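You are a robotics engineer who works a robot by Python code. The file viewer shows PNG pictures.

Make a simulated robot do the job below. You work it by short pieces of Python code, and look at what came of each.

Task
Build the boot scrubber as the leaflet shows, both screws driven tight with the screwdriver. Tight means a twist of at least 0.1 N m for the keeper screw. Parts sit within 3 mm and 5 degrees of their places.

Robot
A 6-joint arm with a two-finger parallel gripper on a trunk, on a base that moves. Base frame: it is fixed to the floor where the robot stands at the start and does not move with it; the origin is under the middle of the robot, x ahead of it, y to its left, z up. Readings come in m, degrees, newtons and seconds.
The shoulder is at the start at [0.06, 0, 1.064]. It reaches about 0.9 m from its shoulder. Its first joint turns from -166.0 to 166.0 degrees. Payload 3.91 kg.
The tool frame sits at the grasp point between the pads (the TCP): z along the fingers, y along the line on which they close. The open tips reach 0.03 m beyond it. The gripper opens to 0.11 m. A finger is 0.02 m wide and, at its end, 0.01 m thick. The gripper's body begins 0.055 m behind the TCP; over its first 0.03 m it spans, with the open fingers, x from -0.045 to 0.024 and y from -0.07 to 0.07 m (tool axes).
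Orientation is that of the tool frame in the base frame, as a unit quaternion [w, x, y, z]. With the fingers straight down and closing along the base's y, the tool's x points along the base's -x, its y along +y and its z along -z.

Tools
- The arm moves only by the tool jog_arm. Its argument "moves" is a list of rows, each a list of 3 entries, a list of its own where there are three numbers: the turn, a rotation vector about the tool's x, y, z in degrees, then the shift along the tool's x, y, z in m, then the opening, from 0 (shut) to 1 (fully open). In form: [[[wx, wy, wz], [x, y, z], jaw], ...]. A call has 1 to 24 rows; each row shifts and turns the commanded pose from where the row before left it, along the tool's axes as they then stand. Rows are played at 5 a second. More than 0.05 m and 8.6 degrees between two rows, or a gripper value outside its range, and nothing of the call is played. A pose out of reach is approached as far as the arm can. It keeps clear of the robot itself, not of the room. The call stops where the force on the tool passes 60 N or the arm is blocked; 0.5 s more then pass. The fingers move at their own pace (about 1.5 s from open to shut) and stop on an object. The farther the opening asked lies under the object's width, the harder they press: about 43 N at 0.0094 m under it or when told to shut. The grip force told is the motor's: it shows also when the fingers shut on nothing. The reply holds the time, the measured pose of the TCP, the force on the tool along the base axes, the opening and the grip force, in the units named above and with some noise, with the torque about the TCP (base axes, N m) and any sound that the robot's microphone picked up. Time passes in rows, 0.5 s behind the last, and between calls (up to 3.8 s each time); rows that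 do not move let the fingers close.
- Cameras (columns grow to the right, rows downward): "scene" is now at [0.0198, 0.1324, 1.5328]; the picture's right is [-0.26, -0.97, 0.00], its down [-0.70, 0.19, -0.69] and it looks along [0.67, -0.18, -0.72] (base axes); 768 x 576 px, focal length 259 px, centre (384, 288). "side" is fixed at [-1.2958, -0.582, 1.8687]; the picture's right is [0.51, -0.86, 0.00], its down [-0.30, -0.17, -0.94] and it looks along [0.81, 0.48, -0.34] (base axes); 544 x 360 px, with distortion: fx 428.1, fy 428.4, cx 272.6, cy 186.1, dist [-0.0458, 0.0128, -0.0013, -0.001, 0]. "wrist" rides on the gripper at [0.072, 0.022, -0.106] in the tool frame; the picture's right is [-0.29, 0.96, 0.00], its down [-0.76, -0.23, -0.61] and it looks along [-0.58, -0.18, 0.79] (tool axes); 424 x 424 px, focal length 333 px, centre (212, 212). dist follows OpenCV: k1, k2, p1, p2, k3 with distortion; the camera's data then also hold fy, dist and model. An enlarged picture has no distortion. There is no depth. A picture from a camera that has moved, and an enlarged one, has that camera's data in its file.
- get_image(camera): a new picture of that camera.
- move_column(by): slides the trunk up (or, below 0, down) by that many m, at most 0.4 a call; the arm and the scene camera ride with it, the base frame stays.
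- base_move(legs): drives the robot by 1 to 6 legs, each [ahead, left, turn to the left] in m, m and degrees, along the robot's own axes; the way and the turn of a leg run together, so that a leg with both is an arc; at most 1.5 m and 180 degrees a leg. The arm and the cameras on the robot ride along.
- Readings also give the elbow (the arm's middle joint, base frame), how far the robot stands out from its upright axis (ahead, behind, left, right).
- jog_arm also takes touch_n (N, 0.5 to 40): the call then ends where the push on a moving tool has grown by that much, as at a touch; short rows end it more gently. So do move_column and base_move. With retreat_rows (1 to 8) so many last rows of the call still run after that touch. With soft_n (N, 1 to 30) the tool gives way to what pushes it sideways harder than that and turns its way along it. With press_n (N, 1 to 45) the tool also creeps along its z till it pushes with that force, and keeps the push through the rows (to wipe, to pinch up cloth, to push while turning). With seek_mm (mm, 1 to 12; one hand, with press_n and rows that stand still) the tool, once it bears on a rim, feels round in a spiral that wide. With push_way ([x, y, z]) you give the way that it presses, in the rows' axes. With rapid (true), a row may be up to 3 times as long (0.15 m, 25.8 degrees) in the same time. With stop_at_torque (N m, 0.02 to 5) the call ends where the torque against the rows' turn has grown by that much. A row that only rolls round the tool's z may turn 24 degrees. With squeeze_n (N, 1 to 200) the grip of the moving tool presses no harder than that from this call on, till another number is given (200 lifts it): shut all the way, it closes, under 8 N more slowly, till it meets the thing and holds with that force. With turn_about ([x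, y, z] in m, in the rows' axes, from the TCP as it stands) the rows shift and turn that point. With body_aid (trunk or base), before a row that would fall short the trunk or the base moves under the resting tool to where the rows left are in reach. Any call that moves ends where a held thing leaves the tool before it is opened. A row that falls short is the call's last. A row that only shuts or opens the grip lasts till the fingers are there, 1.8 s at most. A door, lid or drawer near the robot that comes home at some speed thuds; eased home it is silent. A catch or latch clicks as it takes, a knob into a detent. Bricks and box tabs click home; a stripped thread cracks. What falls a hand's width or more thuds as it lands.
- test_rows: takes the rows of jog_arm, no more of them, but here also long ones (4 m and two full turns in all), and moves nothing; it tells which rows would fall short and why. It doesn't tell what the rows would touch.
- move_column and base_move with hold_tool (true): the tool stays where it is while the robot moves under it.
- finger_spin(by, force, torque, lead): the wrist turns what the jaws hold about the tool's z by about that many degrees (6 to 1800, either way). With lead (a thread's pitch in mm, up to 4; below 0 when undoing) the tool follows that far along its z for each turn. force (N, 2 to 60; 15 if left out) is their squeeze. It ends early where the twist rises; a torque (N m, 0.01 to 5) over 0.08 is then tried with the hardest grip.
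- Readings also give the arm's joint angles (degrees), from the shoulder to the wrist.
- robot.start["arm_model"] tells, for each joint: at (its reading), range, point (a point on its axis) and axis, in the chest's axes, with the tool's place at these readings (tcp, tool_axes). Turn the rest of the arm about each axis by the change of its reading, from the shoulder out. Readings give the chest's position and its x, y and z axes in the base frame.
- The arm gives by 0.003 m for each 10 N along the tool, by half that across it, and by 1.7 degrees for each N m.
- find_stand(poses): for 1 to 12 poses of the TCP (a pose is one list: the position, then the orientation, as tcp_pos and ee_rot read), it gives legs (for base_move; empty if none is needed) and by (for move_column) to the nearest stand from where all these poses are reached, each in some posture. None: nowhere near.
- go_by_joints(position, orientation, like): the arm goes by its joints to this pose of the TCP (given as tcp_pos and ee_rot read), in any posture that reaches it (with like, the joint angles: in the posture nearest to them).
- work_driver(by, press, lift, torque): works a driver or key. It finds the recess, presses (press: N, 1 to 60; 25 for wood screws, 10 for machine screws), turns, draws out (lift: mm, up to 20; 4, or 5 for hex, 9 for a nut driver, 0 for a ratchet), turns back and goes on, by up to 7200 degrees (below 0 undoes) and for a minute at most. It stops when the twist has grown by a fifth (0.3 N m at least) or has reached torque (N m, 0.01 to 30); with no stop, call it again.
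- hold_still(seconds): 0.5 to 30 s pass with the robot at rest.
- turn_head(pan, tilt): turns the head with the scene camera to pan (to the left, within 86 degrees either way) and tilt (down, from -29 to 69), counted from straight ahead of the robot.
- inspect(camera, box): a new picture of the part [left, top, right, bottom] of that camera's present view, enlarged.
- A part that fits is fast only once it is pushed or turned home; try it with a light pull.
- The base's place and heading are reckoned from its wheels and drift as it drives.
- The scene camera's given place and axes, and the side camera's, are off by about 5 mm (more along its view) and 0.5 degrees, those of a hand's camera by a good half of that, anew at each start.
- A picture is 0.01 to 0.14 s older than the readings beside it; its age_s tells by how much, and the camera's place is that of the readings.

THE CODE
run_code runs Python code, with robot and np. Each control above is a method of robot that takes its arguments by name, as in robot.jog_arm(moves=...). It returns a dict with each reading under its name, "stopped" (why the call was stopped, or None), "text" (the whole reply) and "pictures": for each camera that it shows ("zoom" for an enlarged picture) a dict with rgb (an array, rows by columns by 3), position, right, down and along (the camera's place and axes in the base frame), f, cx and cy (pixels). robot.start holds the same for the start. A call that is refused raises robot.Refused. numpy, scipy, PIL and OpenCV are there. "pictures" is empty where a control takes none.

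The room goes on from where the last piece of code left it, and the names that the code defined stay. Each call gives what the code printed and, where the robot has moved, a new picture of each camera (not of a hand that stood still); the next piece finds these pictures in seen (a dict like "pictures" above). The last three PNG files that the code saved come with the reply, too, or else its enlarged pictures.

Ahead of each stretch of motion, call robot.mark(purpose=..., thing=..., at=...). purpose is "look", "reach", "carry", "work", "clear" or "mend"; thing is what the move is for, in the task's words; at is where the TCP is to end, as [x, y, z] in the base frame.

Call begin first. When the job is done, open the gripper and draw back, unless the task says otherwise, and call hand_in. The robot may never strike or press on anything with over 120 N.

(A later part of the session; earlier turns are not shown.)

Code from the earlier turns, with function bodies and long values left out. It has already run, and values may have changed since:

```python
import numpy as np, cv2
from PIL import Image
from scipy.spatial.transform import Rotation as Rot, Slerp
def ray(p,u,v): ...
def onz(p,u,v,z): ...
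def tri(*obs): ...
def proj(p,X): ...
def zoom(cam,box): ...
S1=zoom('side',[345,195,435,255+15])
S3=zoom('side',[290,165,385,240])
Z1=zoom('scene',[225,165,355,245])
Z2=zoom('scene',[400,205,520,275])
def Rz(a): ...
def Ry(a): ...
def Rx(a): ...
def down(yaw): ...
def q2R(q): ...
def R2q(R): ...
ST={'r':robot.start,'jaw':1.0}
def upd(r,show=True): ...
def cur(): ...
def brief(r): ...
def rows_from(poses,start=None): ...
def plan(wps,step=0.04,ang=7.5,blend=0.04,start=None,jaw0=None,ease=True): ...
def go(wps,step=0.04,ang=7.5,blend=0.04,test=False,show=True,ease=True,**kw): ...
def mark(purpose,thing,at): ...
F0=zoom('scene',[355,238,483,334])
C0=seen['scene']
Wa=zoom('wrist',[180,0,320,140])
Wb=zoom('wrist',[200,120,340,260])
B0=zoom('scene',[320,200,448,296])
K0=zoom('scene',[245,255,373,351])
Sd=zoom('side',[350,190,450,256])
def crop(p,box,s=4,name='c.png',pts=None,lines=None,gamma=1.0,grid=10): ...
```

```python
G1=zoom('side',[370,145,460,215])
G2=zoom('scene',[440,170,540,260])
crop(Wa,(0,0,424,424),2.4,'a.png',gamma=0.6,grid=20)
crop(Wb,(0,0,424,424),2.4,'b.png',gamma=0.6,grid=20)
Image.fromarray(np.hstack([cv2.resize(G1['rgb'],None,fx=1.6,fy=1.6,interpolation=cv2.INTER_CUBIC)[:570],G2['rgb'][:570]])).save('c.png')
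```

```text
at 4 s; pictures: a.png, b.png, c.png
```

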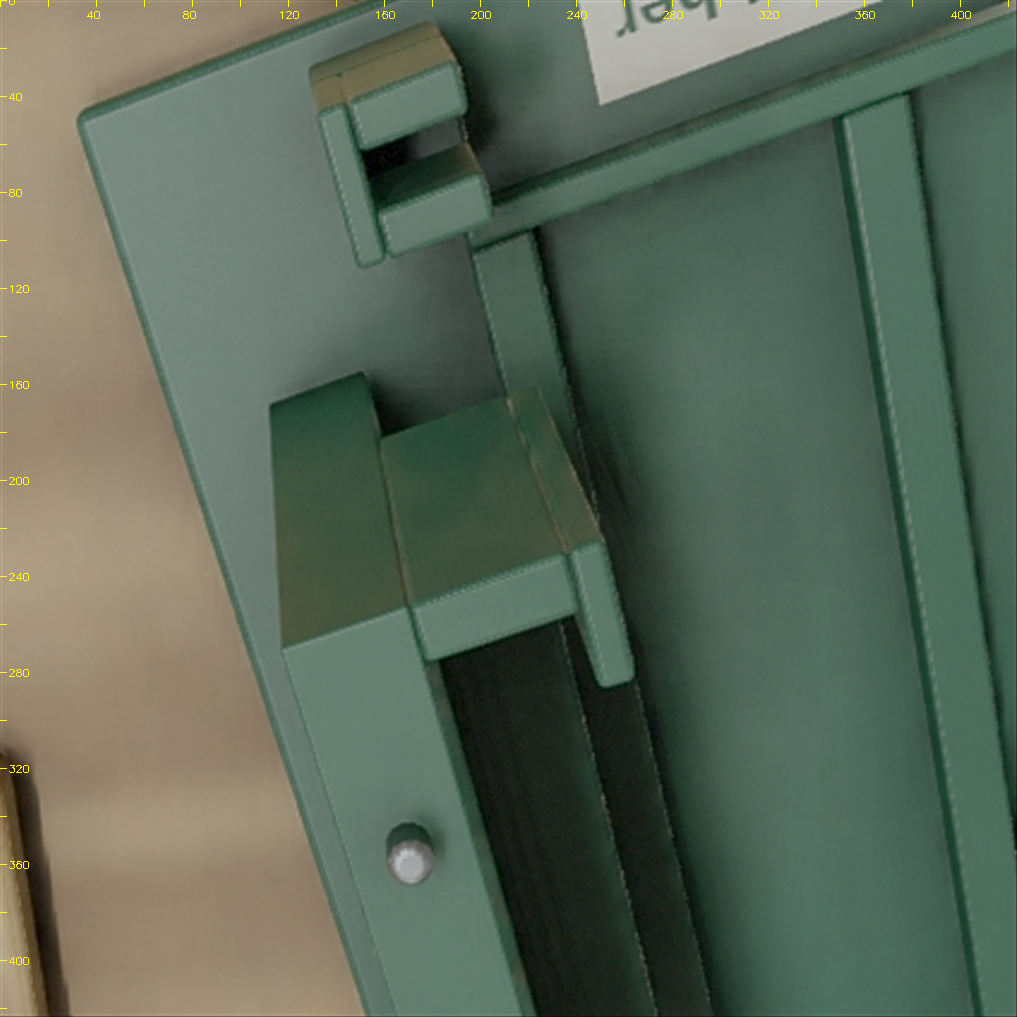

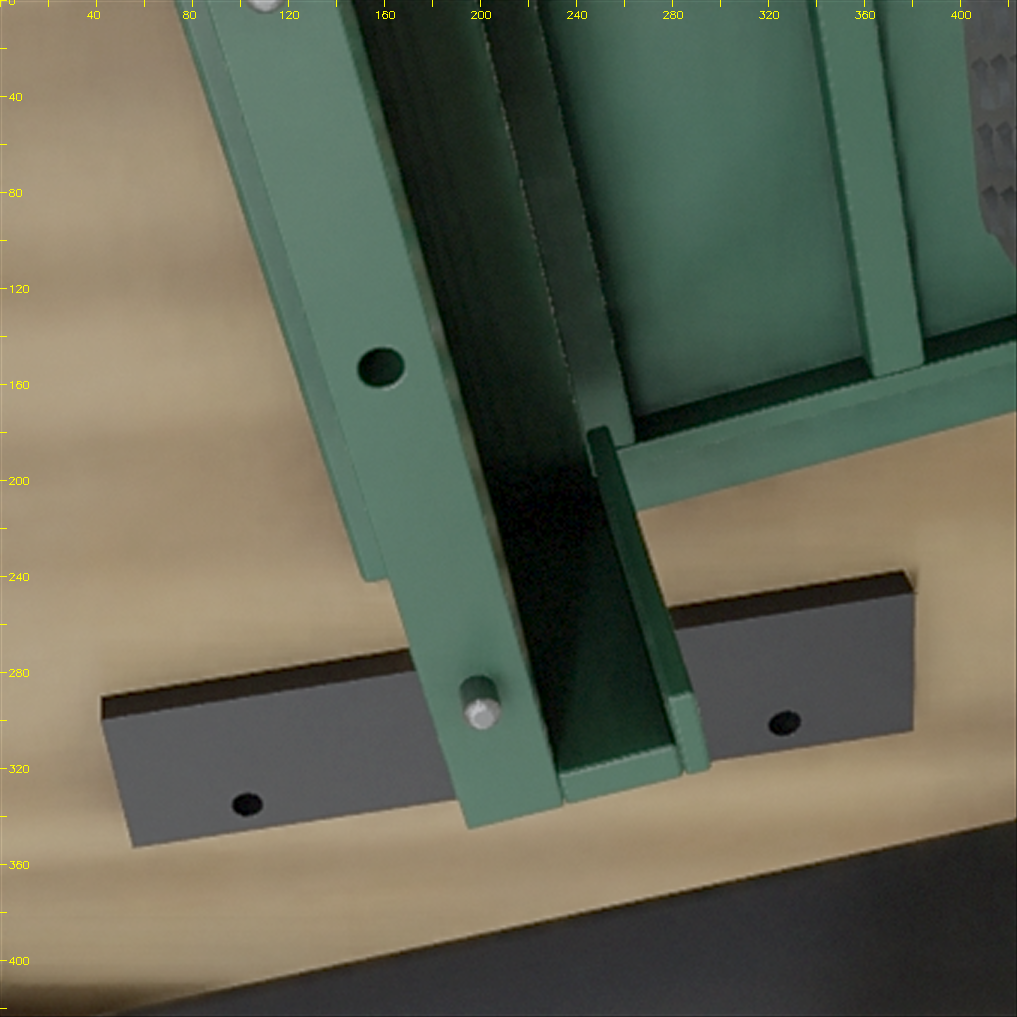

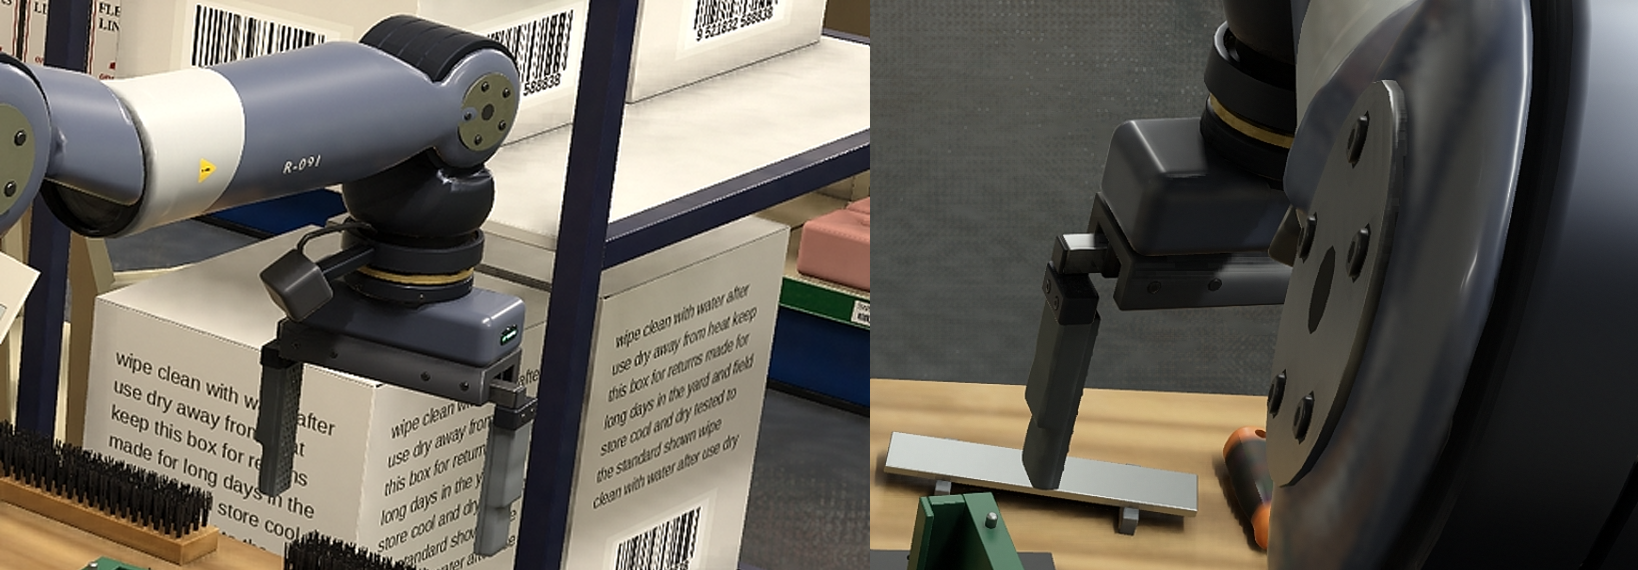

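```python
from scipy.optimize import least_squares
def crop(p,box,s=4,name='c.png',pts=None,lines=None,gamma=1.0,grid=10):
    x0,y0,x1,y1=box
    im=p['rgb'].astype(np.float32)/255
    im=(np.clip(im,0,1)**gamma*255).astype(np.uint8)
    M=np.array([[s,0,(0.5-x0)*s],[0,s,(0.5-y0)*s]],float)
    out=cv2.warpAffine(im,M,(int((x1-x0)*s),int((y1-y0)*s)),flags=cv2.INTER_CUBIC)
    if grid:
        for x in range(int(np.ceil(x0/grid)*grid),int(x1),grid):
            cv2.line(out,(int((x-x0)*s),0),(int((x-x0)*s),6),(255,255,0),1)
            if x%(2*grid)==0: cv2.putText(out,str(x),(int((x-x0)*s)-10,18),0,0.35,(255,255,0),1)
        for y in range(int(np.ceil(y0/grid)*grid),int(y1),grid):
            cv2.line(out,(0,int((y-y0)*s)),(6,int((y-y0)*s)),(255,255,0),1)
            if y%(2*grid)==0: cv2.putText(out,str(y),(8,int((y-y0)*s)+4),0,0.35,(255,255,0),1)
    f=lambda q:(int(np.clip(round((q[0]-x0)*s*16),-1e6,1e6)),int(np.clip(round((q[1]-y0)*s*16),-1e6,1e6)))
    for a,b in (lines or []): cv2.line(out,f(a),f(b),(255,60,60),1,cv2.LINE_AA,4)
    for q in (pts or []): cv2.circle(out,f(q),3*16,(255,0,255),1,cv2.LINE_AA,4)
    if name: Image.fromarray(out).save(name)
    return out
def corr(p,e):
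    A=np.array([p['right'],p['down'],p['along']]).T
    U,_,Vt=np.linalg.svd(A);A=U@Vt
    A2=A@Rot.from_rotvec(e[3:6]).as_matrix()
    q=dict(p); q['position']=np.array(p['position'])+A@e[:3]; q['right'],q['down'],q['along']=A2.T
    return q
D0=dict(cx=.58,cy=-.125,yaw=-10,z0=.872,Bw=.14,Bf=-.13,Bb=.11,Wo=.122,Wi=.108,Wl=.081,H=.128,Ci=.09,Li=.086,El=.075,Ll=.06,Hc=.04,
        An=-.092,Af=.092,d1=.022,d2=.031,d3=.076,d4=.084,hr=.01,pa=-.11,ps=.004,pw=.011,pb1=.083,pb2=.098,pb3=.102,ph=.05,pp=.056,hb=.115,hp=.007)
def fpt(D,expr):
    a,b,z=eval(expr,{},D); return np.array([D['cx'],D['cy'],D['z0']])+Rz(D['yaw'])@np.array([a,b,z])
oF=[('Wl,Wo,H',130.9,80.3),('Wl,Wi,H',158.9,78.9),('Wl,Li,H',199.1,76),('Wl,Ci,H',193.1,76.6),('Ll,Li,H',201.7,94),('Ll,Ci,H',195.4,94.6),('El,Wi,H',160,86.3),('Ll,Li,Hc',201.4,196.3),
('0,hb,H',156.3,182),('pp,hb,H+hp',147.4,100.6),('-pp,hb,H+hp',165.4,252.9),('Bb,Bw,0',108.9,198.9),('Af,d3,hr',207.1,206),('Af,d2,hr',280.6,201.1),('Af,d1,hr',296,200.3),('Af,-d1,hr',369.4,194.9),('Af,-d2,hr',384.3,194),('Af,d3,0',208.9,216),
('-Ll,Ci,H',223.1,275.4),('-Ll,Li,H',230,274.9),('Wl,-Wo,H',563.7,52.9),('Wl,-Wi,H',536.3,54.9),('Wl,-Li,H',496.6,57.7),('Ll,-Li,H',502.6,76),('Ll,-Ci,H',509.1,75.4),('Ll,-Li,Hc',483.7,177.4),
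('-Wl,-Wo,H',654.6,268.9),('-Wl,-Wi,H',623.7,271.1),('-Ll,-Li,H',569.1,251.7),('-Ll,-Ci,H',576,251.4),('-Wl,-Li,H',577.7,275.1),('-El,-Wi,H',620,262.3),('0,-hb,H',591.7,154.3),('pp,-hb,H+hp',564.3,75.1),('-pp,-hb,H+hp',625.7,222.3),
('Af,-d3,hr',457.1,189.7),('Af,-d4,hr',470.9,188),('Bf,Bw,0',136.4,531.8),('Bf,-Bw,0',658.6,492.7),('-Wl,Wo,0',158.2,457.7),('-Wl,Wi,0',186.4,456.4),('An,d1,hr',346.4,452.7),('An,d2,hr',329.5,454.1),('An,-d1,hr',432.3,445.9),('An,-d2,hr',449.1,444.5),('An,-d3,hr',535.5,438.6),
('pa+pw,pb3,ph',199.1,433.2),('pa+pw,pb1,ph',235.5,431.4),('pa-pw,pb1,ph',237.7,460.5),('pa+pw,-pb1,ph',564,406),('pa+pw,-pb3,ph',600,404),('pa-pw,-pb3,ph',609.5,433),('pa-pw,pb1,0',237.5,515),('pa-pw,-pb1,0',558.5,490.5)]
oWa=[('Bf,-Bw,0',33.3,50.8),('-Wl,-Wo,H',117.5,270.8),('-Wl,-Wi,H',169.6,252.9),('-Wl,-Wo,0',112.5,169.2),('-Wl,-Wi,0',151.7,155),('-Wl,-Wi,Hc',158.8,182.5),('-Wl,-Li,Hc',224.2,161.3),('-El,-Wi,H',177,275.4),('-Wl,-Li,H',251.7,225.4),('-Wl,-Ci,H',236.7,230),('-Ll,-Li,H',264.6,283.8),('-Ll,-Ci,H',250.4,287.5),('-pp,-hb,H+hp',171.3,360.4),
('An,-d3,hr',222.5,95.8),('An,-d4,hr',197.1,104.6),('An,-d2,hr',351.3,49.6),('An,-d1,hr',378.3,40),('pa-pw,-pb3,ph',132.5,46.7),('pa+pw,-pb3,ph',150,111.7),('pa-pw,-pb1,ph',189.6,25.4),('pa+pw,-pb1,ph',205.4,90.8),('pa-ps,-pb1,ph',195,46.3),('pa+ps,-pb1,ph',200.4,72.5),('pa-ps,-pb2,ph',150.4,62.1),('pa+ps,-pb2,ph',156.7,87.5)]
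oWb=[('0,-hb,H',158.8,152.9),('pp,-hb,H+hp',201.3,297.1),('Wl,-Wo,H',195.8,345.4),('Wl,-Wi,H',234.6,335),('El,-Wi,H',232,321.7),('Wl,-Li,H',296.3,320.4),('Ll,-Li,H',288.8,287.9),('Ll,-Ci,H',278.3,290),('Ll,-Li,Hc',252.9,177.5),('Bb,-Bw,0',151.7,242.9),('Af,-d3,hr',264.2,184.6),('Af,-d2,hr',363.3,157.5),('Af,-d1,hr',385,152.1)]
oS=[('-pp,hb,H+hp',135,128),('pp,hb,H+hp',192,92),('-pp,-hb,H+hp',351,195),('pp,-hb,H+hp',402,153),('Bf,Bw,0',71,260),('Bf,-Bw,0',329,350),('Bb,-Bw,0',435,251)]
OBS=[('scene',F0,[(e,u+.5,v+.5) for e,u,v in oF],0.6),('wrist',Wa,[(e,u+.5,v+.5) for e,u,v in oWa],0.7),('wrist',Wb,[(e,u+.5,v+.5) for e,u,v in oWb],0.7),('side',S1,oS,1.5)]
keys=list(D0); cams=['scene','wrist','side']
sig={'scene':np.r_[[.004,.004,.007],[np.radians(.4)]*3],'wrist':np.r_[[.002,.002,.004],[np.radians(.25)]*3],'side':np.r_[[.004,.004,.007],[np.radians(.4)]*3]}
def res(x):
    D=dict(zip(keys,x)); E={c:x[len(keys)+6*i:len(keys)+6*i+6] for i,c in enumerate(cams)}
    out=[]
    for c,p,ob,s in OBS:
        q=corr(p,E[c])
        for e,u,v in ob: out+=list((proj(q,fpt(D,e))-[u,v])/s)
    for c in cams: out+=list(E[c]/sig[c])
    return np.array(out)
sol=least_squares(res,np.r_[list(D0.values()),np.zeros(18)],x_scale='jac',loss='soft_l1')
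D=dict(zip(keys,sol.x)); E={c:sol.x[len(keys)+6*i:len(keys)+6*i+6] for i,c in enumerate(cams)}
sd=np.sqrt(np.diag(np.linalg.inv(sol.jac.T@sol.jac)))
print({k:(round(v*1000,1),round(s*1000,1)) for (k,v),s in zip(D.items(),sd)})
for c in cams: print(c,E[c][:3]*1000,np.degrees(E[c][3:]))
print('rms',np.sqrt(np.mean(sol.fun**2)),np.abs(sol.fun).max())
```

```text
{'cx': (np.float64(592.4), np.float64(3.3)), 'cy': (np.float64(-127.7), np.float64(2.2)), 'yaw': (np.float64(-10225.6), np.float64(207.2)), 'z0': (np.float64(861.6), np.float64(4.4)), 'Bw': (np.float64(139.2), np.float64(0.8)), 'Bf': (np.float64(-134.0), np.float64(0.9)), 'Bb': (np.float64(123.0), np.float64(0.9)), 'Wo': (np.float64(124.2), np.float64(0.7)), 'Wi': (np.float64(108.5), np.float64(0.6)), 'Wl': (np.float64(87.5), np.float64(0.5)), 'H': (np.float64(121.8), np.float64(0.8)), 'Ci': (np.float64(89.1), np.float64(0.5)), 'Li': (np.float64(85.2), np.float64(0.5)), 'El': (np.float64(80.7), np.float64(0.5)), 'Ll': (np.float64(71.0), np.float64(0.5)), 'Hc': (np.float64(44.8), np.float64(0.5)), 'An': (np.float64(-99.9), np.float64(0.6)), 'Af': (np.float64(100.7), np.float64(0.7)), 'd1': (np.float64(23.3), np.float64(0.2)), 'd2': (np.float64(32.8), np.float64(0.3)), 'd3': (np.float64(79.0), np.float64(0.5)), 'd4': (np.float64(88.2), np.float64(0.6)), 'hr': (np.float64(8.8), np.float64(0.4)), 'pa': (np.float64(-119.9), np.float64(0.7)), 'ps': (np.float64(3.8), np.float64(0.1)), 'pw': (np.float64(9.6), np.float64(0.1)), 'pb1': (np.float64(85.9), np.float64(0.5)), 'pb2': (np.float64(100.4), np.float64(0.6)), 'pb3': (np.float64(104.5), np.float64(0.6)), 'ph': (np.float64(47.4), np.float64(0.6)), 'pp': (np.float64(59.7), np.float64(0.4)), 'hb': (np.float64(116.4), np.float64(0.7)), 'hp': (np.float64(6.7), np.float64(0.2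))}
scene [0.1142 0.0412 2.3421] [-0.205  -0.4506  0.4009]
wrist [ 0.1048 -0.0247 -0.8074] [-0.0351 -0.016  -0.0589]
side [ 0.2787  0.126  -0.9166] [0.0263 0.1266 0.3021]
rms 0.799196795219685 3.472104329466485
at 4 s; pictures: none, as the robot has not moved
```

```python
crop(B0,(225,220,545,345),4.5,'a.png',gamma=0.7)
crop(B0,(70,110,600,235),2.8,'b.png',gamma=0.7)
crop(Sd,(20,20,450,250),3.2,'c.png',gamma=0.7);
```

```text
at 4 s; pictures: a.png, b.png, c.png
```

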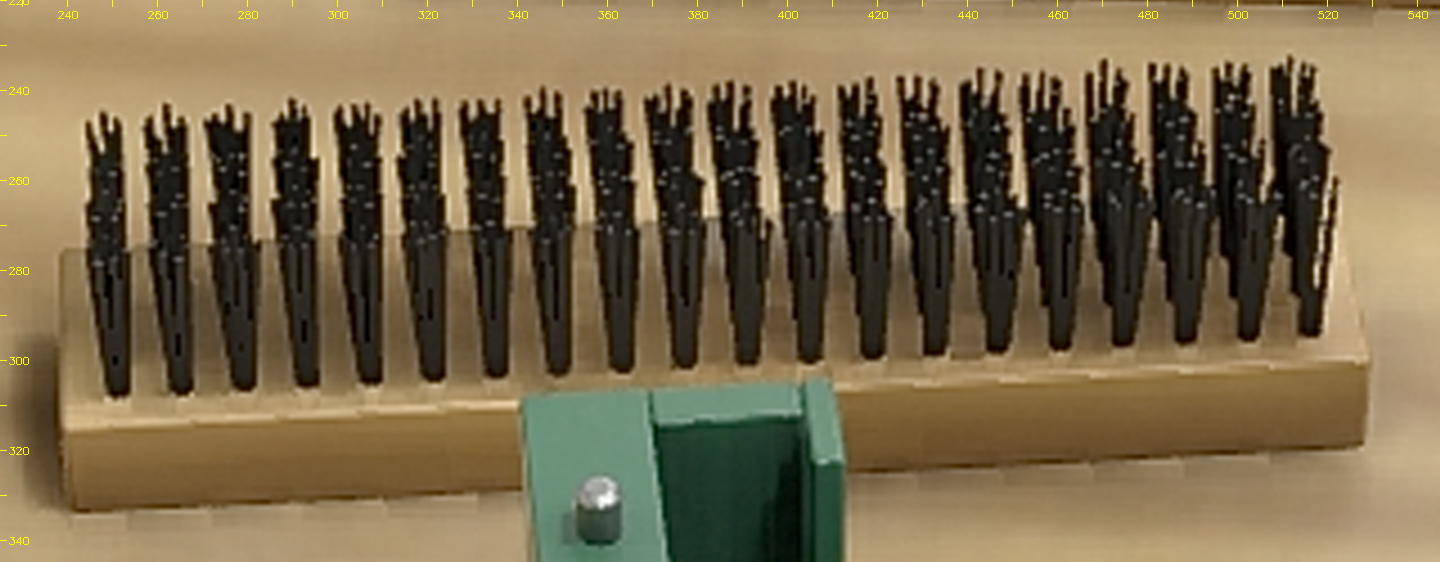

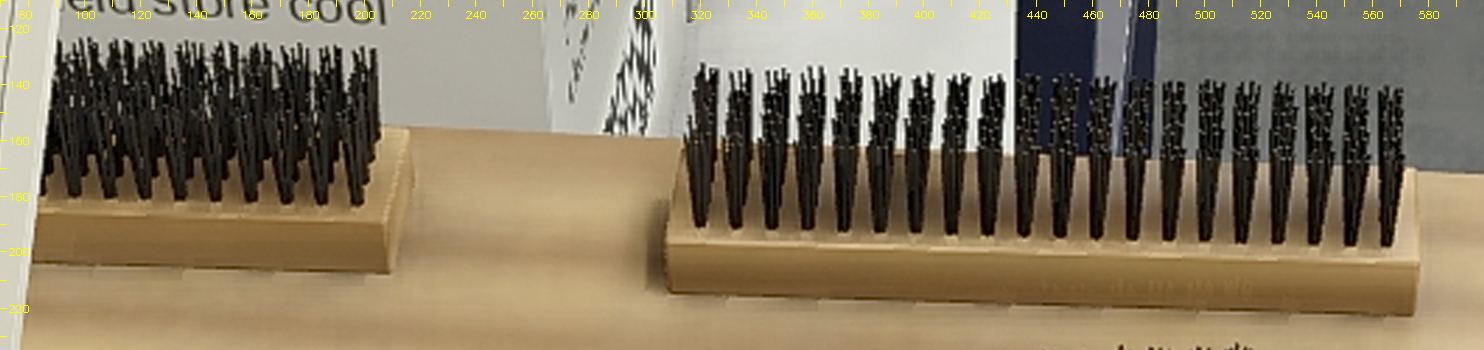

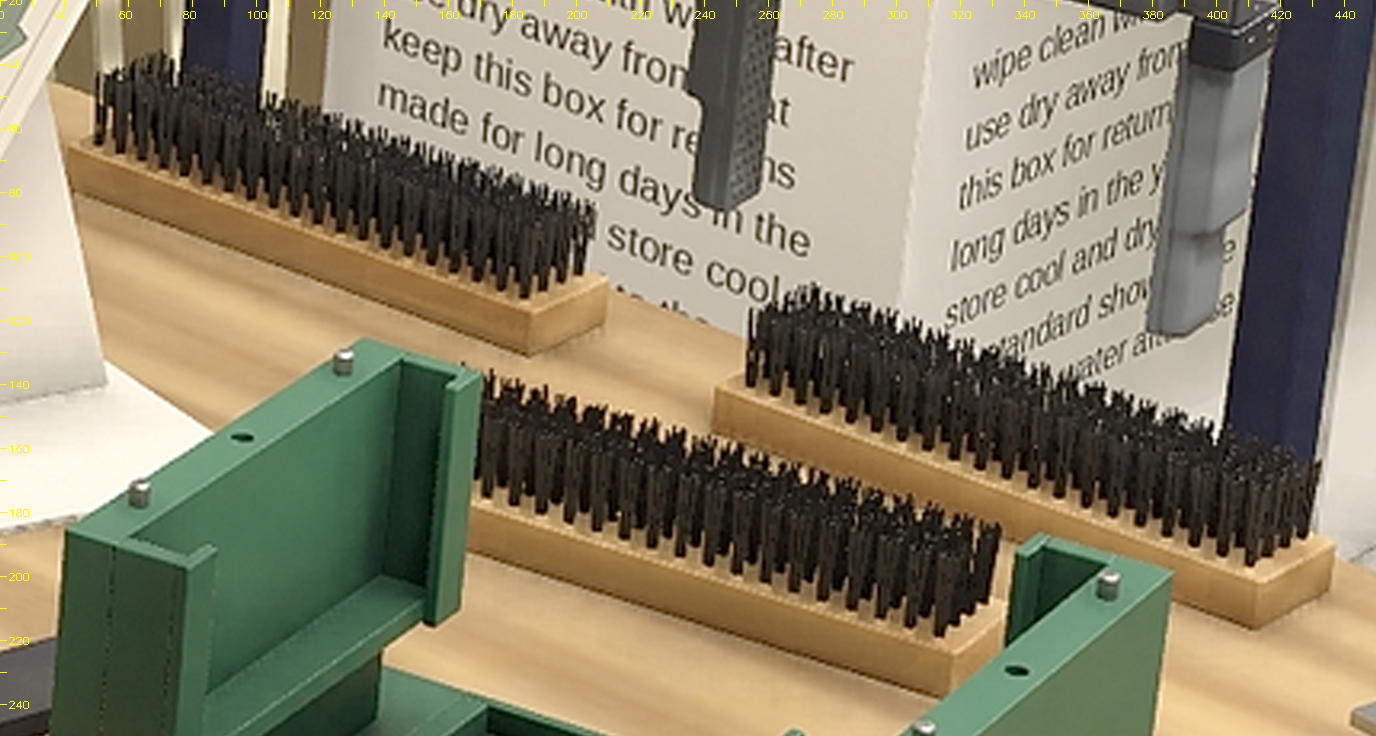

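```python
cs=lambda p:corr(p,E['scene']); cd=lambda p:corr(p,E['side']); cw=lambda p:corr(p,E['wrist'])
bo={'A':[(cs(B0),(-1,1,1),238.3,315.8),(cs(B0),(-1,1,0),239.7,333.6),(cs(B0),(-1,-1,1),529.7,300.2),(cs(B0),(-1,-1,0),528.3,318.7),(cs(B0),(1,1,1),237.9,275.3),(cd(Sd),(-1,-1,1),317.2,223.1)],
'B':[(cs(B0),(-1,1,1),307.5,197.1),(cs(B0),(-1,1,0),308.2,214.3),(cs(B0),(-1,-1,1),577.5,204.6),(cs(B0),(-1,-1,0),575.4,222.9),(cs(B0),(1,-1,1),575.7,170),(cs(B0),(1,1,1),313.2,162.5),
 (cd(Sd),(-1,1,1),242.8,141.9),(cd(Sd),(-1,1,0),242.8,155),(cd(Sd),(-1,-1,1),412.5,201.9),(cd(Sd),(-1,-1,0),411.9,216.6),(cd(Sd),(1,-1,1),437.5,189.1)],
'C':[(cs(B0),(-1,-1,1),208.9,189.3),(cs(B0),(-1,-1,0),209.3,207.5),(cs(B0),(1,-1,1),216.8,155.7),(cd(Sd),(-1,-1,1),185.3,117.5),(cd(Sd),(-1,-1,0),185.3,131.3),(cd(Sd),(1,-1,1),210,106.6),(cd(Sd),(-1,1,1),40.6,66.9)]}
def resb(x):
    W,L,T,zt=x[:4]; out=[]
    for i,k in enumerate('ABC'):
        cx,cy,yw=x[4+3*i:7+3*i]
        for p,s,u,v in bo[k]:
            X=np.array([cx,cy,zt])+Rz(yw)@(np.array(s)*[W/2,L/2,T]); out+=list(proj(p,X)-[u,v])
    return np.array(out)
s=least_squares(resb,[.045,.2,.018,.853,.87,-.09,-10,.96,-.16,-17,1.03,.08,-17],x_scale='jac');print(s.x,np.abs(s.fun).max(),s.fun.std())
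zt=s.x[3]
# bristle height
p=cs(B0)
root=onz(p,251,307.5,zt+s.x[2]);print(root)
for h in (.025,.03,.035): print(h,proj(p,root+[0,0,h]))
k=cs(K0)
for n,u,v,z in [('sideFLb',66,368,0),('sideFRb',349,377,0),('sideFLt',62,352,.017),('sideFRt',346,362,.017),('sideBRt',376,267,.017),('kNL',562,339,.008),('kNR',628,351,.008),('kFL',669,126,.008),('kFR',728,136,.008),('kNLb',562,348,0),('h1',631,311,.008),('h2',667,234,.008),('h3',700,164,.008),('leafFR',495,182,0),('edge',0,452,0),('edge',768,509,0)]:
    print(n,onz(k,u,v,zt+z))
print('leaf stand',onz(p,186,329,zt),onz(p,45,512,zt),onz(p,70,298,zt))
print('leaf top',tri((cs(Z1),666,258),(cd(S3),414,63)))
# gripper
g=cs(G2); g1=cd(G1)
P,R=cur()
for n,X in dict(tipL=[0,.055,.03],tipLo=[0.01,.065,.03],railL=[.024,.05,-.055],railL2=[-.024,.05,-.055],railR=[.024,-.05,-.055],bodyR=[.024,-.055,-.085],bodyL=[.024,.055,-.085]).items():
    print(n,proj(g,P+R@X)+[870,0],proj(g1,P+R@X)*1.6)
```

```text
[  0.0449   0.1992   0.016    0.8529   0.857   -0.0856 -10.9675   0.9675
  -0.1628 -18.8324   1.0622   0.0951 -19.1643] 2.2275204858920574 0.7474274409903071
[0.8601 0.0063 0.8689]
0.025 [248.306 277.992]
0.03 [247.756  271.9671]
0.035 [247.2021 265.9001]
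sideFLb [0.6383 0.4101 0.8529]
sideFRb [0.5901 0.2596 0.8529]
sideFLt [0.6349 0.4059 0.8699]
sideFRt [0.5866 0.2574 0.8699]
sideBRt [0.6513 0.2376 0.8699]
kNL [0.5785 0.1432 0.8609]
kNR [0.5605 0.1096 0.8609]
kFL [0.7298 0.0543 0.8609]
kFR [0.711  0.0206 0.8609]
kNLb [0.5788 0.1443 0.8529]
h1 [0.5881 0.1031 0.8609]
h2 [0.64   0.0727 0.8609]
h3 [0.6916 0.0424 0.8609]
leafFR [0.7182 0.1655 0.8529]
edge [0.5892 0.4398 0.8529]
edge [0.4476 0.0581 0.8529]
leaf stand [0.8693 0.0513 0.8529] [0.7182 0.1655 0.8529] [0.9258 0.1243 0.8529]
leaf top (array([0.8389, 0.0744, 1.1157]), [0.0014, 0.0014])
tipL [1047.0441  473.824 ] [281.3985 494.7224]
tipLo [1027.8705  490.7286] [255.662  495.3817]
railL [1127.6006  313.2353] [284.0329 361.3829]
railL2 [1089.5056  241.7856] [325.7183 337.8967]
railR [1415.5433  301.1307] [465.9935 406.4671]
bodyR [1462.6806  219.7631] [482.1264 353.4576]
bodyL [1133.4817  233.1153] [280.5788 305.6854]
at 4 s; pictures: none, as the robot has not moved
```

```python
BR={k:s.x[4+3*i:7+3*i] for i,k in enumerate('ABC')}
Rb=zoom('side',[230,200,470,360])
Rc=zoom('scene',[300,380,560,576])
Rd=zoom('scene',[150,130,450,355])
def pose(p,R): return [float(x) for x in p]+R2q(R)
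for k in 'ABC':
    for yw in (90,-90):
        r=robot.find_stand(poses=[pose([BR[k][0],BR[k][1],zt+.045],down(BR[k][2]+yw)),pose([BR[k][0],BR[k][1],zt+.15],down(BR[k][2]+yw))]); print(k,yw,r['text'])
```

```text
A 90 legs: [[0.3, 0.0, 0.0]]
by: -0.1
A -90 legs: [[0.3, 0.0, 0.0]]
by: -0.1
B 90 legs: [[0.45, 0.0, 0.0]]
by: -0.1
B -90 legs: [[0.45, 0.0, 0.0]]
by: -0.1
C 90 legs: [[0.525, 0.15, 0.0]]
by: -0.1
C -90 legs: [[0.525, 0.15, 0.0]]
by: -0.1
at 4 s; pictures: scene, wrist, side, 027_zoom.png, 028_zoom.png, 029_zoom.png
```

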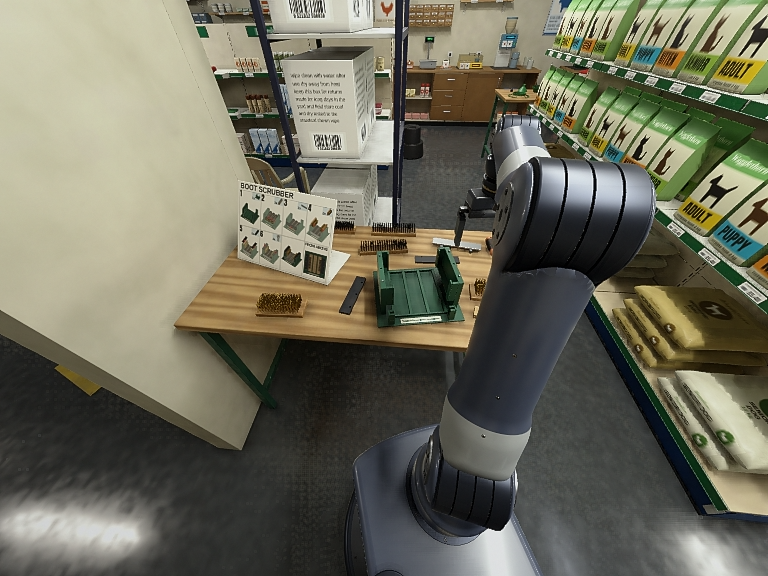

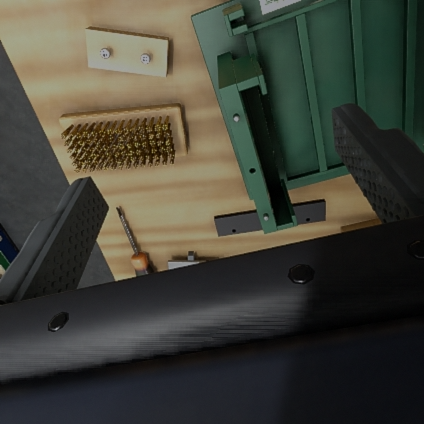

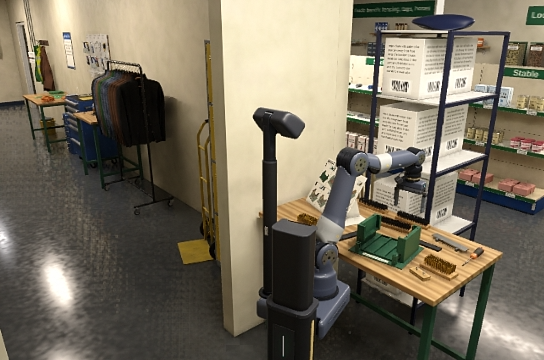

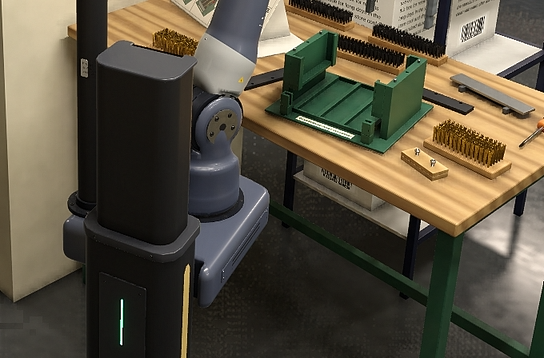

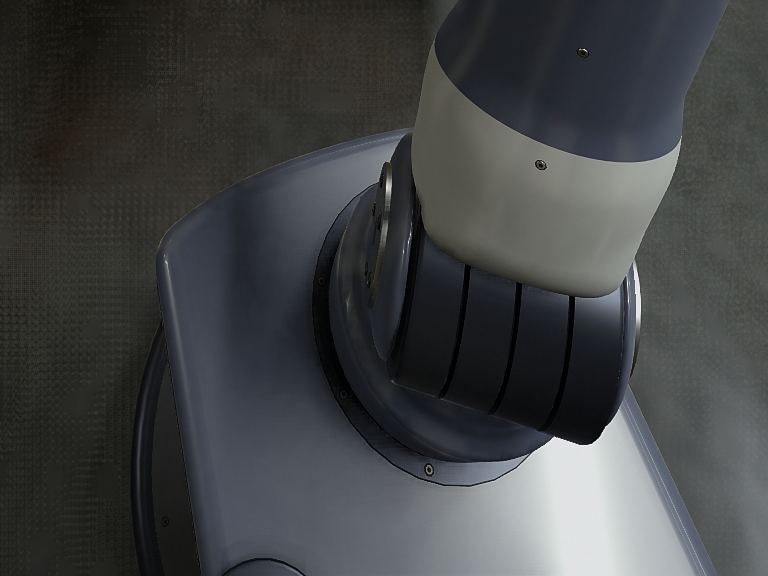

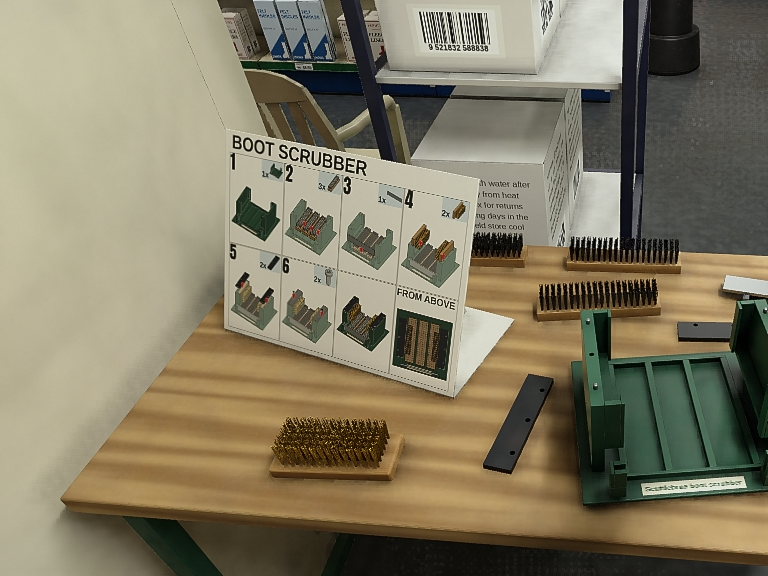

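```python
c=cs(Rc); d=cd(Rb); e=cs(Rd); C0c=cs(C0); Sfull=cd(seen['side'])
for z in (.88,.895):
    print(z,[onz(c,u,v,z) for u,v in [(158,255),(240,180),(330,145),(410,128),(200,570),(635,395),(715,575)]])
    print('   side',[onz(d,u,v,z) for u,v in [(268,192),(203,268),(245,178)]])
X=onz(d,203,268,.885)
for z in (.84,.82,.80): print(z,proj(d,[X[0],X[1],z]))
n=np.array([.938,-.347,0]); t=np.array([.347,.938,0])
def nt(X): return np.array([X@n,X@t,X[2]])
print('table corners',nt(onz(e,62,499,zt)),nt(onz(d,455,222,zt)),nt(onz(cs(Z2),640,239,zt)),nt(onz(d,68,30,zt)))
print('leaflet',onz(e,224,329,zt),onz(e,454,396,zt),onz(e,227,129,1.1157),onz(e,478,179,1.1157))
# stretcher
for nn in (.45,.7,.95):
    out=[]
    for u,v in [(275,212),(420,300)]:
        o,dd=ray(d,u,v); out.append(nt(o+dd*(nn-o@n)/(dd@n)))
    print(nn,out)
Ws=cw(robot.start['pictures']['wrist'])
for u,v in [(55,82),(45,100),(65,190),(338,100),(325,200)]:
    print((u,v),[nt(onz(Ws,u,v,z)) for z in (0,.2)])
print('leg scene',nt(onz(C0c,272,405,0)),nt(onz(C0c,240,448,0)),nt(onz(C0c,262,402,0)))
# rack post
for z in (.85,1.1,1.3): pass
print('rack post',tri((cs(B0),458,100),(cd(Sd),418,100)))
Re=zoom('scene',[130,310,330,460])
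Rf=zoom('side',[320,250,520,360])
```

```text
0.88 [array([0.1407, 0.173 , 0.88  ]), array([0.1711, 0.1045, 0.88  ]), array([0.176 , 0.0309, 0.88  ]), array([ 0.1709, -0.0339,  0.88  ]), array([-0.015 ,  0.1769,  0.88  ]), array([-0.0136, -0.1097,  0.88  ]), array([-0.0933, -0.1074,  0.88  ])]
   side [array([ 0.1552, -0.0975,  0.88  ]), array([-0.1068, -0.0837,  0.88  ]), array([ 0.1782, -0.0427,  0.88  ])]
0.895 [array([0.138, 0.172, 0.895]), array([0.1677, 0.1051, 0.895 ]), array([0.1724, 0.0332, 0.895 ]), array([ 0.1675, -0.0301,  0.895 ]), array([-0.0141,  0.1758,  0.895 ]), array([-0.0128, -0.1042,  0.895 ]), array([-0.0906, -0.1019,  0.895 ])]
   side [array([ 0.1332, -0.1049,  0.895 ]), array([-0.1248, -0.0913,  0.895 ]), array([ 0.1558, -0.0509,  0.895 ])]
0.84 [202.0699 290.6753]
0.82 [201.6625 300.6086]
0.8 [201.2586 310.4548]
table corners [0.4009 0.8556 0.8529] [ 0.3983 -0.2918  0.8529] [ 1.0099 -0.2957  0.8529] [0.3893 0.8412 0.8529]
leaflet [0.973  0.5049 0.8529] [0.7218 0.1656 0.8529] [1.0891 0.4099 1.1157] [0.8369 0.0775 1.1157]
0.45 [array([0.45  , 0.1559, 0.6148]), array([ 0.45  , -0.2185,  0.6067])]
0.7 [array([0.7   , 0.3527, 0.4006]), array([ 0.7   , -0.0856,  0.3912])]
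0.95 [array([0.95  , 0.5495, 0.1864]), array([0.95  , 0.0472, 0.1756])]
(55, 82) [array([ 0.4532, -0.2756,  0.    ]), array([ 0.3898, -0.1875,  0.2   ])]
(45, 100) [array([ 0.5265, -0.3315,  0.    ]), array([ 0.452 , -0.2349,  0.2   ])]
(65, 190) [array([ 0.9598, -0.3421,  0.    ]), array([ 0.8202, -0.244 ,  0.2   ])]
(338, 100) [array([0.4574, 0.8379, 0.    ]), array([0.3934, 0.7585, 0.2   ])]
(325, 200) [array([0.9438, 0.9157, 0.    ]), array([0.8066, 0.8246, 0.2   ])]
leg scene [0.4524 0.8358 0.    ] [0.2297 0.9176 0.    ] [0.4636 0.9002 0.    ]
rack post (array([ 1.0649, -0.2094,  0.8978]), [0.0206, 0.0206])
at 4 s; pictures: 037_zoom.png, 038_zoom.png
```

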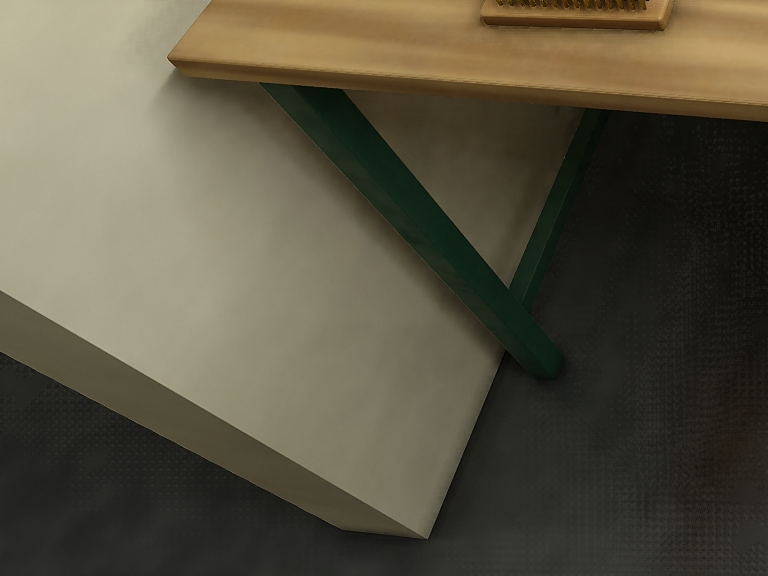

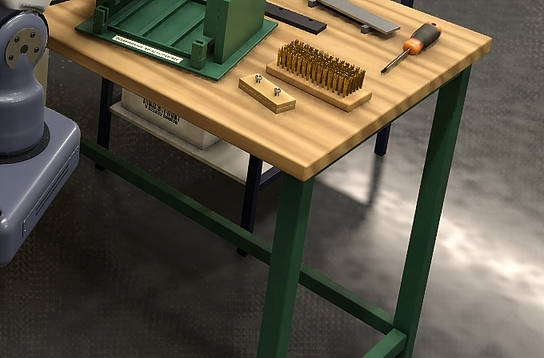

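```python
Ra=zoom('scene',[270,100,450,235])
Rg=zoom('side',[350,90,530,270])
```

```text
at 4 s; pictures: 039_zoom.png, 040_zoom.png
```

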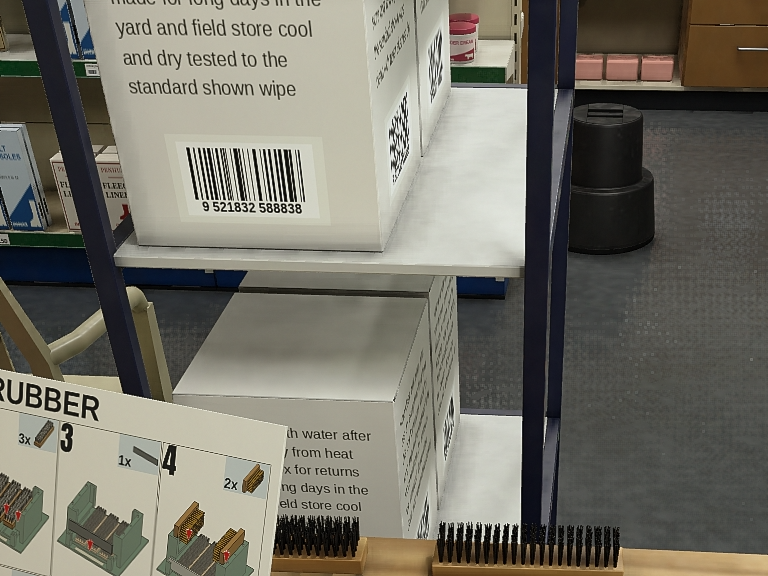

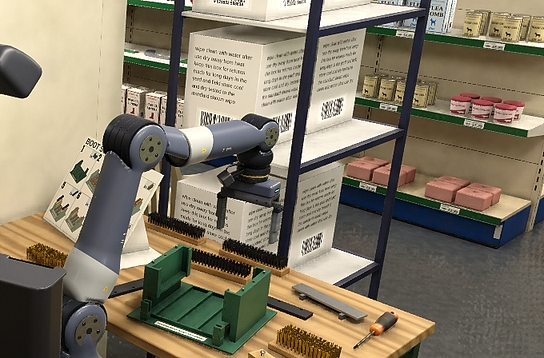

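```python
X,er=tri((cs(Ra),523,268),(cd(Rg),289,167)); print(nt(X),er)
print(nt(onz(cs(Ra),115,256,X[2])),nt(onz(cs(Ra),383,251,X[2])),nt(onz(cs(Ra),137,245,X[2])))
AM=robot.start['arm_model']
q0=np.array(AM['at']); AP=np.array(AM['point']); AX=np.array(AM['axis']); RNG=np.array(AM['range'])
T0p=np.array(AM['tcp']); T0R=np.array(AM['tool_axes']).T
def fk(q,allp=False):
    R=np.eye(3);p=np.zeros(3);pts=[]
    for i in range(7):
        pts.append(R@AP[i]+p)
        if i==2: continue
        Ri=Rot.from_rotvec(AX[i]/np.linalg.norm(AX[i])*np.radians(q[i]-q0[i])).as_matrix()
        p=p+R@(AP[i]-Ri@AP[i]); R=R@Ri
    if allp: return R@T0p+p,R@T0R,pts
    return R@T0p+p,R@T0R
def chest(r=None):
    r=r or ST['r']; return np.array(r['chest position']),np.array(r['chest axes']).T
IDX=[0,1,3,4,5,6]
def ik(P,R,ch,qi):
    cp,cR=ch; Pc=cR.T@(np.array(P)-cp); Rc_=cR.T@R
    def f(x):
        q=np.zeros(7);q[IDX]=x;p,Rr=fk(q)
        return np.r_[(p-Pc)*1000,Rot.from_matrix(Rr.T@Rc_).as_rotvec()*200]
    x0=np.clip(np.array(qi,float)[IDX],RNG[IDX,0]+.01,RNG[IDX,1]-.01)
    s_=least_squares(f,x0,bounds=(RNG[IDX,0],RNG[IDX,1]))
    q=np.zeros(7);q[IDX]=s_.x
    return q,float(np.linalg.norm(s_.fun))
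def links(q,ch):
    p,R,pts=fk(q,True); cp,cR=ch
    return [cp+cR@x for x in (pts[1],pts[3],pts[4],pts[5],p)]
print(links(ST['r']['joint angles'],chest()),ST['r']['tcp_pos'],ST['r']['elbow'])
def fromnt(a,b,z=0): return a*n+b*t+np.array([0,0,z])
LEAF=[np.array([0.7218,0.1656,0.853]),np.array([0.8369,0.0775,1.1157]),np.array([1.0891,0.4099,1.1157])]
def segd(a,b,c,d):
    A=a+np.linspace(0,1,60)[:,None]*(b-a);B=c+np.linspace(0,1,60)[:,None]*(d-c)
    return np.min(np.linalg.norm(A[:,None]-B[None],axis=2))
def leafclear(q,ch):
    s_,e_,f_,w_,p_=links(q,ch)
    return min(segd(f_,w_,LEAF[0],LEAF[1]),segd(f_,w_,LEAF[1],LEAF[2]),segd(e_,f_,LEAF[1],LEAF[2]),segd(e_,f_,LEAF[0],LEAF[1]))
for (sn,stt,hd) in [(.25,.10,-20),(.25,.15,-20),(.27,.10,-20),(.29,.10,-20),(.29,.05,-20)]:
  ch=(fromnt(sn,stt,1.145),Rz(hd))
  print('stand',sn,stt)
  for k,off,pit in [('A',0,0),('B',0,0),('C',0,0),('C',.05,0),('C',.03,20),('C',.03,30),('C',.05,30)]:
    for sg in (1,):
      yw=BR[k][2]+90*sg
      l=Rz(BR[k][2])@[0,1,0]
      R=Rot.from_rotvec(Rz(BR[k][2])@[1,0,0]*np.array(np.radians(pit))).as_matrix()@down(yw)
      tip=np.array([BR[k][0],BR[k][1],zt+.03])-off*l
      P=tip-0.03*R[:,2]
      q,er=ik(P,R,ch,[0,60,0,40,0,70,-90*sg])
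      print('  ',k,off,pit,q.round(0),round(er,1),'leaf',round(leafclear(q,ch),3),'z',nt(R[:,2]))
```

```text
[1.1289 0.2032 1.1007] [0.0018, 0.0018]
[1.1288 0.6251 1.1007] [1.1596 0.3504 1.1007] [1.16   0.6117 1.1007]
[array([ 0.0603, -0.0011,  1.0641]), array([ 0.1764, -0.0671,  1.4039]), array([ 0.2699, -0.1203,  1.3742]), array([ 0.4686, -0.2332,  1.3748]), array([ 0.469 , -0.2333,  1.1698])] [0.4694, -0.232, 1.1698] [0.1781, -0.0655, 1.4042]
stand 0.25 0.1
   A 0 0 [-12.  59.   0.  71.  -0.  50. -87.] 0.0 leaf 0.161 z [ 0.  0. -1.]
   B 0 0 [ -7.  78.   0.  30.  -0.  72. -84.] 0.0 leaf 0.213 z [ 0.  0. -1.]
   C 0 0 [-28.  91.   0.   2.  -0.  80. -62.] 32.6 leaf 0.02 z [ 0.  0. -1.]
   C 0.05 0 [-25.  91.   0.   2.  -0.  83. -66.] 17.4 leaf 0.049 z [ 0.  0. -1.]
   C 0.03 20 [-20.  92.   0.   2.  19.  79. -73.] 2.1 leaf 0.088 z [-0.0068  0.342  -0.9397]
   C 0.03 30 [-18.  90.   0.  10.  30.  73. -81.] 0.0 leaf 0.114 z [-0.0099  0.5    -0.866 ]
   C 0.05 30 [-16.  88.   0.  15.  31.  71. -83.] 0.0 leaf 0.129 z [-0.0099  0.5    -0.866 ]
stand 0.25 0.15
   A 0 0 [ -7.  58.   0.  73.  -0.  49. -92.] 0.0 leaf 0.159 z [ 0.  0. -1.]
   B 0 0 [ -3.  77.   0.  33.  -0.  71. -89.] 0.0 leaf 0.202 z [ 0.  0. -1.]
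   C 0 0 [-25.  91.   0.   2.  -0.  83. -66.] 16.7 leaf 0.014 z [ 0.  0. -1.]
   C 0.05 0 [-21.  91.   0.   2.  -0.  86. -70.] 3.5 leaf 0.037 z [ 0.  0. -1.]
   C 0.03 20 [-16.  86.   0.  15.  20.  74. -79.] 0.0 leaf 0.08 z [-0.0068  0.342  -0.9397]
   C 0.03 30 [-13.  85.   0.  21.  31.  70. -87.] 0.0 leaf 0.103 z [-0.0099  0.5    -0.866 ]
   C 0.05 30 [-12.  84.   0.  23.  31.  70. -89.] 0.0 leaf 0.118 z [-0.0099  0.5    -0.866 ]
stand 0.27 0.1
   A 0 0 [-13.  57.   0.  75.  -0.  47. -86.] 0.0 leaf 0.162 z [ 0.  0. -1.]
   B 0 0 [ -7.  74.   0.  39.  -0.  67. -84.] 0.0 leaf 0.218 z [ 0.  0. -1.]
   C 0 0 [-29.  91.   0.   2.  -0.  83. -62.] 20.4 leaf 0.023 z [ 0.  0. -1.]
   C 0.05 0 [-26.  91.   0.   2.  -0.  86. -65.] 4.7 leaf 0.052 z [ 0.  0. -1.]
   C 0.03 20 [-21.  85.   0.  17.  20.  72. -75.] 0.0 leaf 0.094 z [-0.0068  0.342  -0.9397]
   C 0.03 30 [-18.  84.   0.  24.  31.  66. -84.] 0.0 leaf 0.119 z [-0.0099  0.5    -0.866 ]
   C 0.05 30 [-16.  82.   0.  27.  32.  66. -86.] 0.0 leaf 0.133 z [-0.0099  0.5    -0.866 ]
stand 0.29 0.1
   A 0 0 [-13.  55.   0.  80.  -0.  45. -86.] 0.0 leaf 0.162 z [ 0.  0. -1.]
   B 0 0 [ -7.  70.   0.  46.  -0.  63. -84.] 0.0 leaf 0.222 z [ 0.  0. -1.]
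   C 0 0 [-30.  91.   0.   2.  -0.  85. -61.] 8.3 leaf 0.026 z [ 0.  0. -1.]
   C 0.05 0 [-26.  86.   0.  14.  -0.  81. -64.] 0.0 leaf 0.064 z [ 0.  0. -1.]
   C 0.03 20 [-22.  80.   0.  28.  20.  66. -77.] 0.0 leaf 0.103 z [-0.0068  0.342  -0.9397]
   C 0.03 30 [-19.  79.   0.  33.  33.  62. -87.] 0.0 leaf 0.125 z [-0.0099  0.5    -0.866 ]
   C 0.05 30 [-17.  78.   0.  36.  33.  62. -89.] 0.0 leaf 0.139 z [-0.0099  0.5    -0.866 ]
stand 0.29 0.05
   A 0 0 [-19.  57.   0.  77.  -0.  47. -80.] 0.0 leaf 0.164 z [ 0.  0. -1.]
   B 0 0 [-12.  72.   0.  43.  -0.  65. -79.] 0.0 leaf 0.231 z [ 0.  0. -1.]
   C 0 0 [-33.  91.   0.   2.  -0.  81. -57.] 26.8 leaf 0.037 z [ 0.  0. -1.]
   C 0.05 0 [-30.  91.   0.   2.  -0.  85. -61.] 8.9 leaf 0.067 z [ 0.  0. -1.]
   C 0.03 20 [-26.  86.   0.  16.  19.  71. -71.] 0.0 leaf 0.107 z [-0.0068  0.342  -0.9397]
   C 0.03 30 [-23.  83.   0.  24.  31.  64. -80.] 0.0 leaf 0.132 z [-0.0099  0.5    -0.866 ]
   C 0.05 30 [-21.  82.   0.  28.  32.  63. -83.] 0.0 leaf 0.147 z [-0.0099  0.5    -0.866 ]
at 4 s; pictures: none, as the robot has not moved
```

```python
mark('reach','floor brushes',[0.75,-0.185,1.25])
r=upd(robot.move_column(by=0.08))
r=upd(robot.base_move(legs=[[0.282,0.046,0]]))
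print(r['trunk travel left (down, up)'],r['chest position'],r['chest axes'])
```

```text
t 5.0 tcp [0.469, -0.2314, 1.249] rpy [ -0.1  -0.  -11.8] F [-0.5, -0.8, 0.0] T [-0.01, 0.02, -0.02] open 0.1098 grip 0.0 stopped None
   J [29.5, 26.0, 0.0, 63.9, -0.1, 90.0, -17.7] base [-0.0011, -0.0016, -0.1] chest z 1.1448
t 7.1 tcp [0.7538, -0.1864, 1.2505] rpy [  0.    0.  -11.9] F [0.4, -0.3, 1.3] T [0.0, 0.01, -0.01] open 0.1098 grip 0.1 stopped None
   J [29.6, 25.9, 0.0, 63.9, -0.1, 90.0, -17.7] base [0.2852, 0.0445, -0.1] chest z 1.1421
[-0.584, 0.006] [0.2865, 0.0453, 1.1421] [[1.0, -0.0036, 0.0], [0.0036, 1.0, 0.0001], [0.0, -0.0001, 1.0]]
at 7 s; pictures: scene, wrist, side
```

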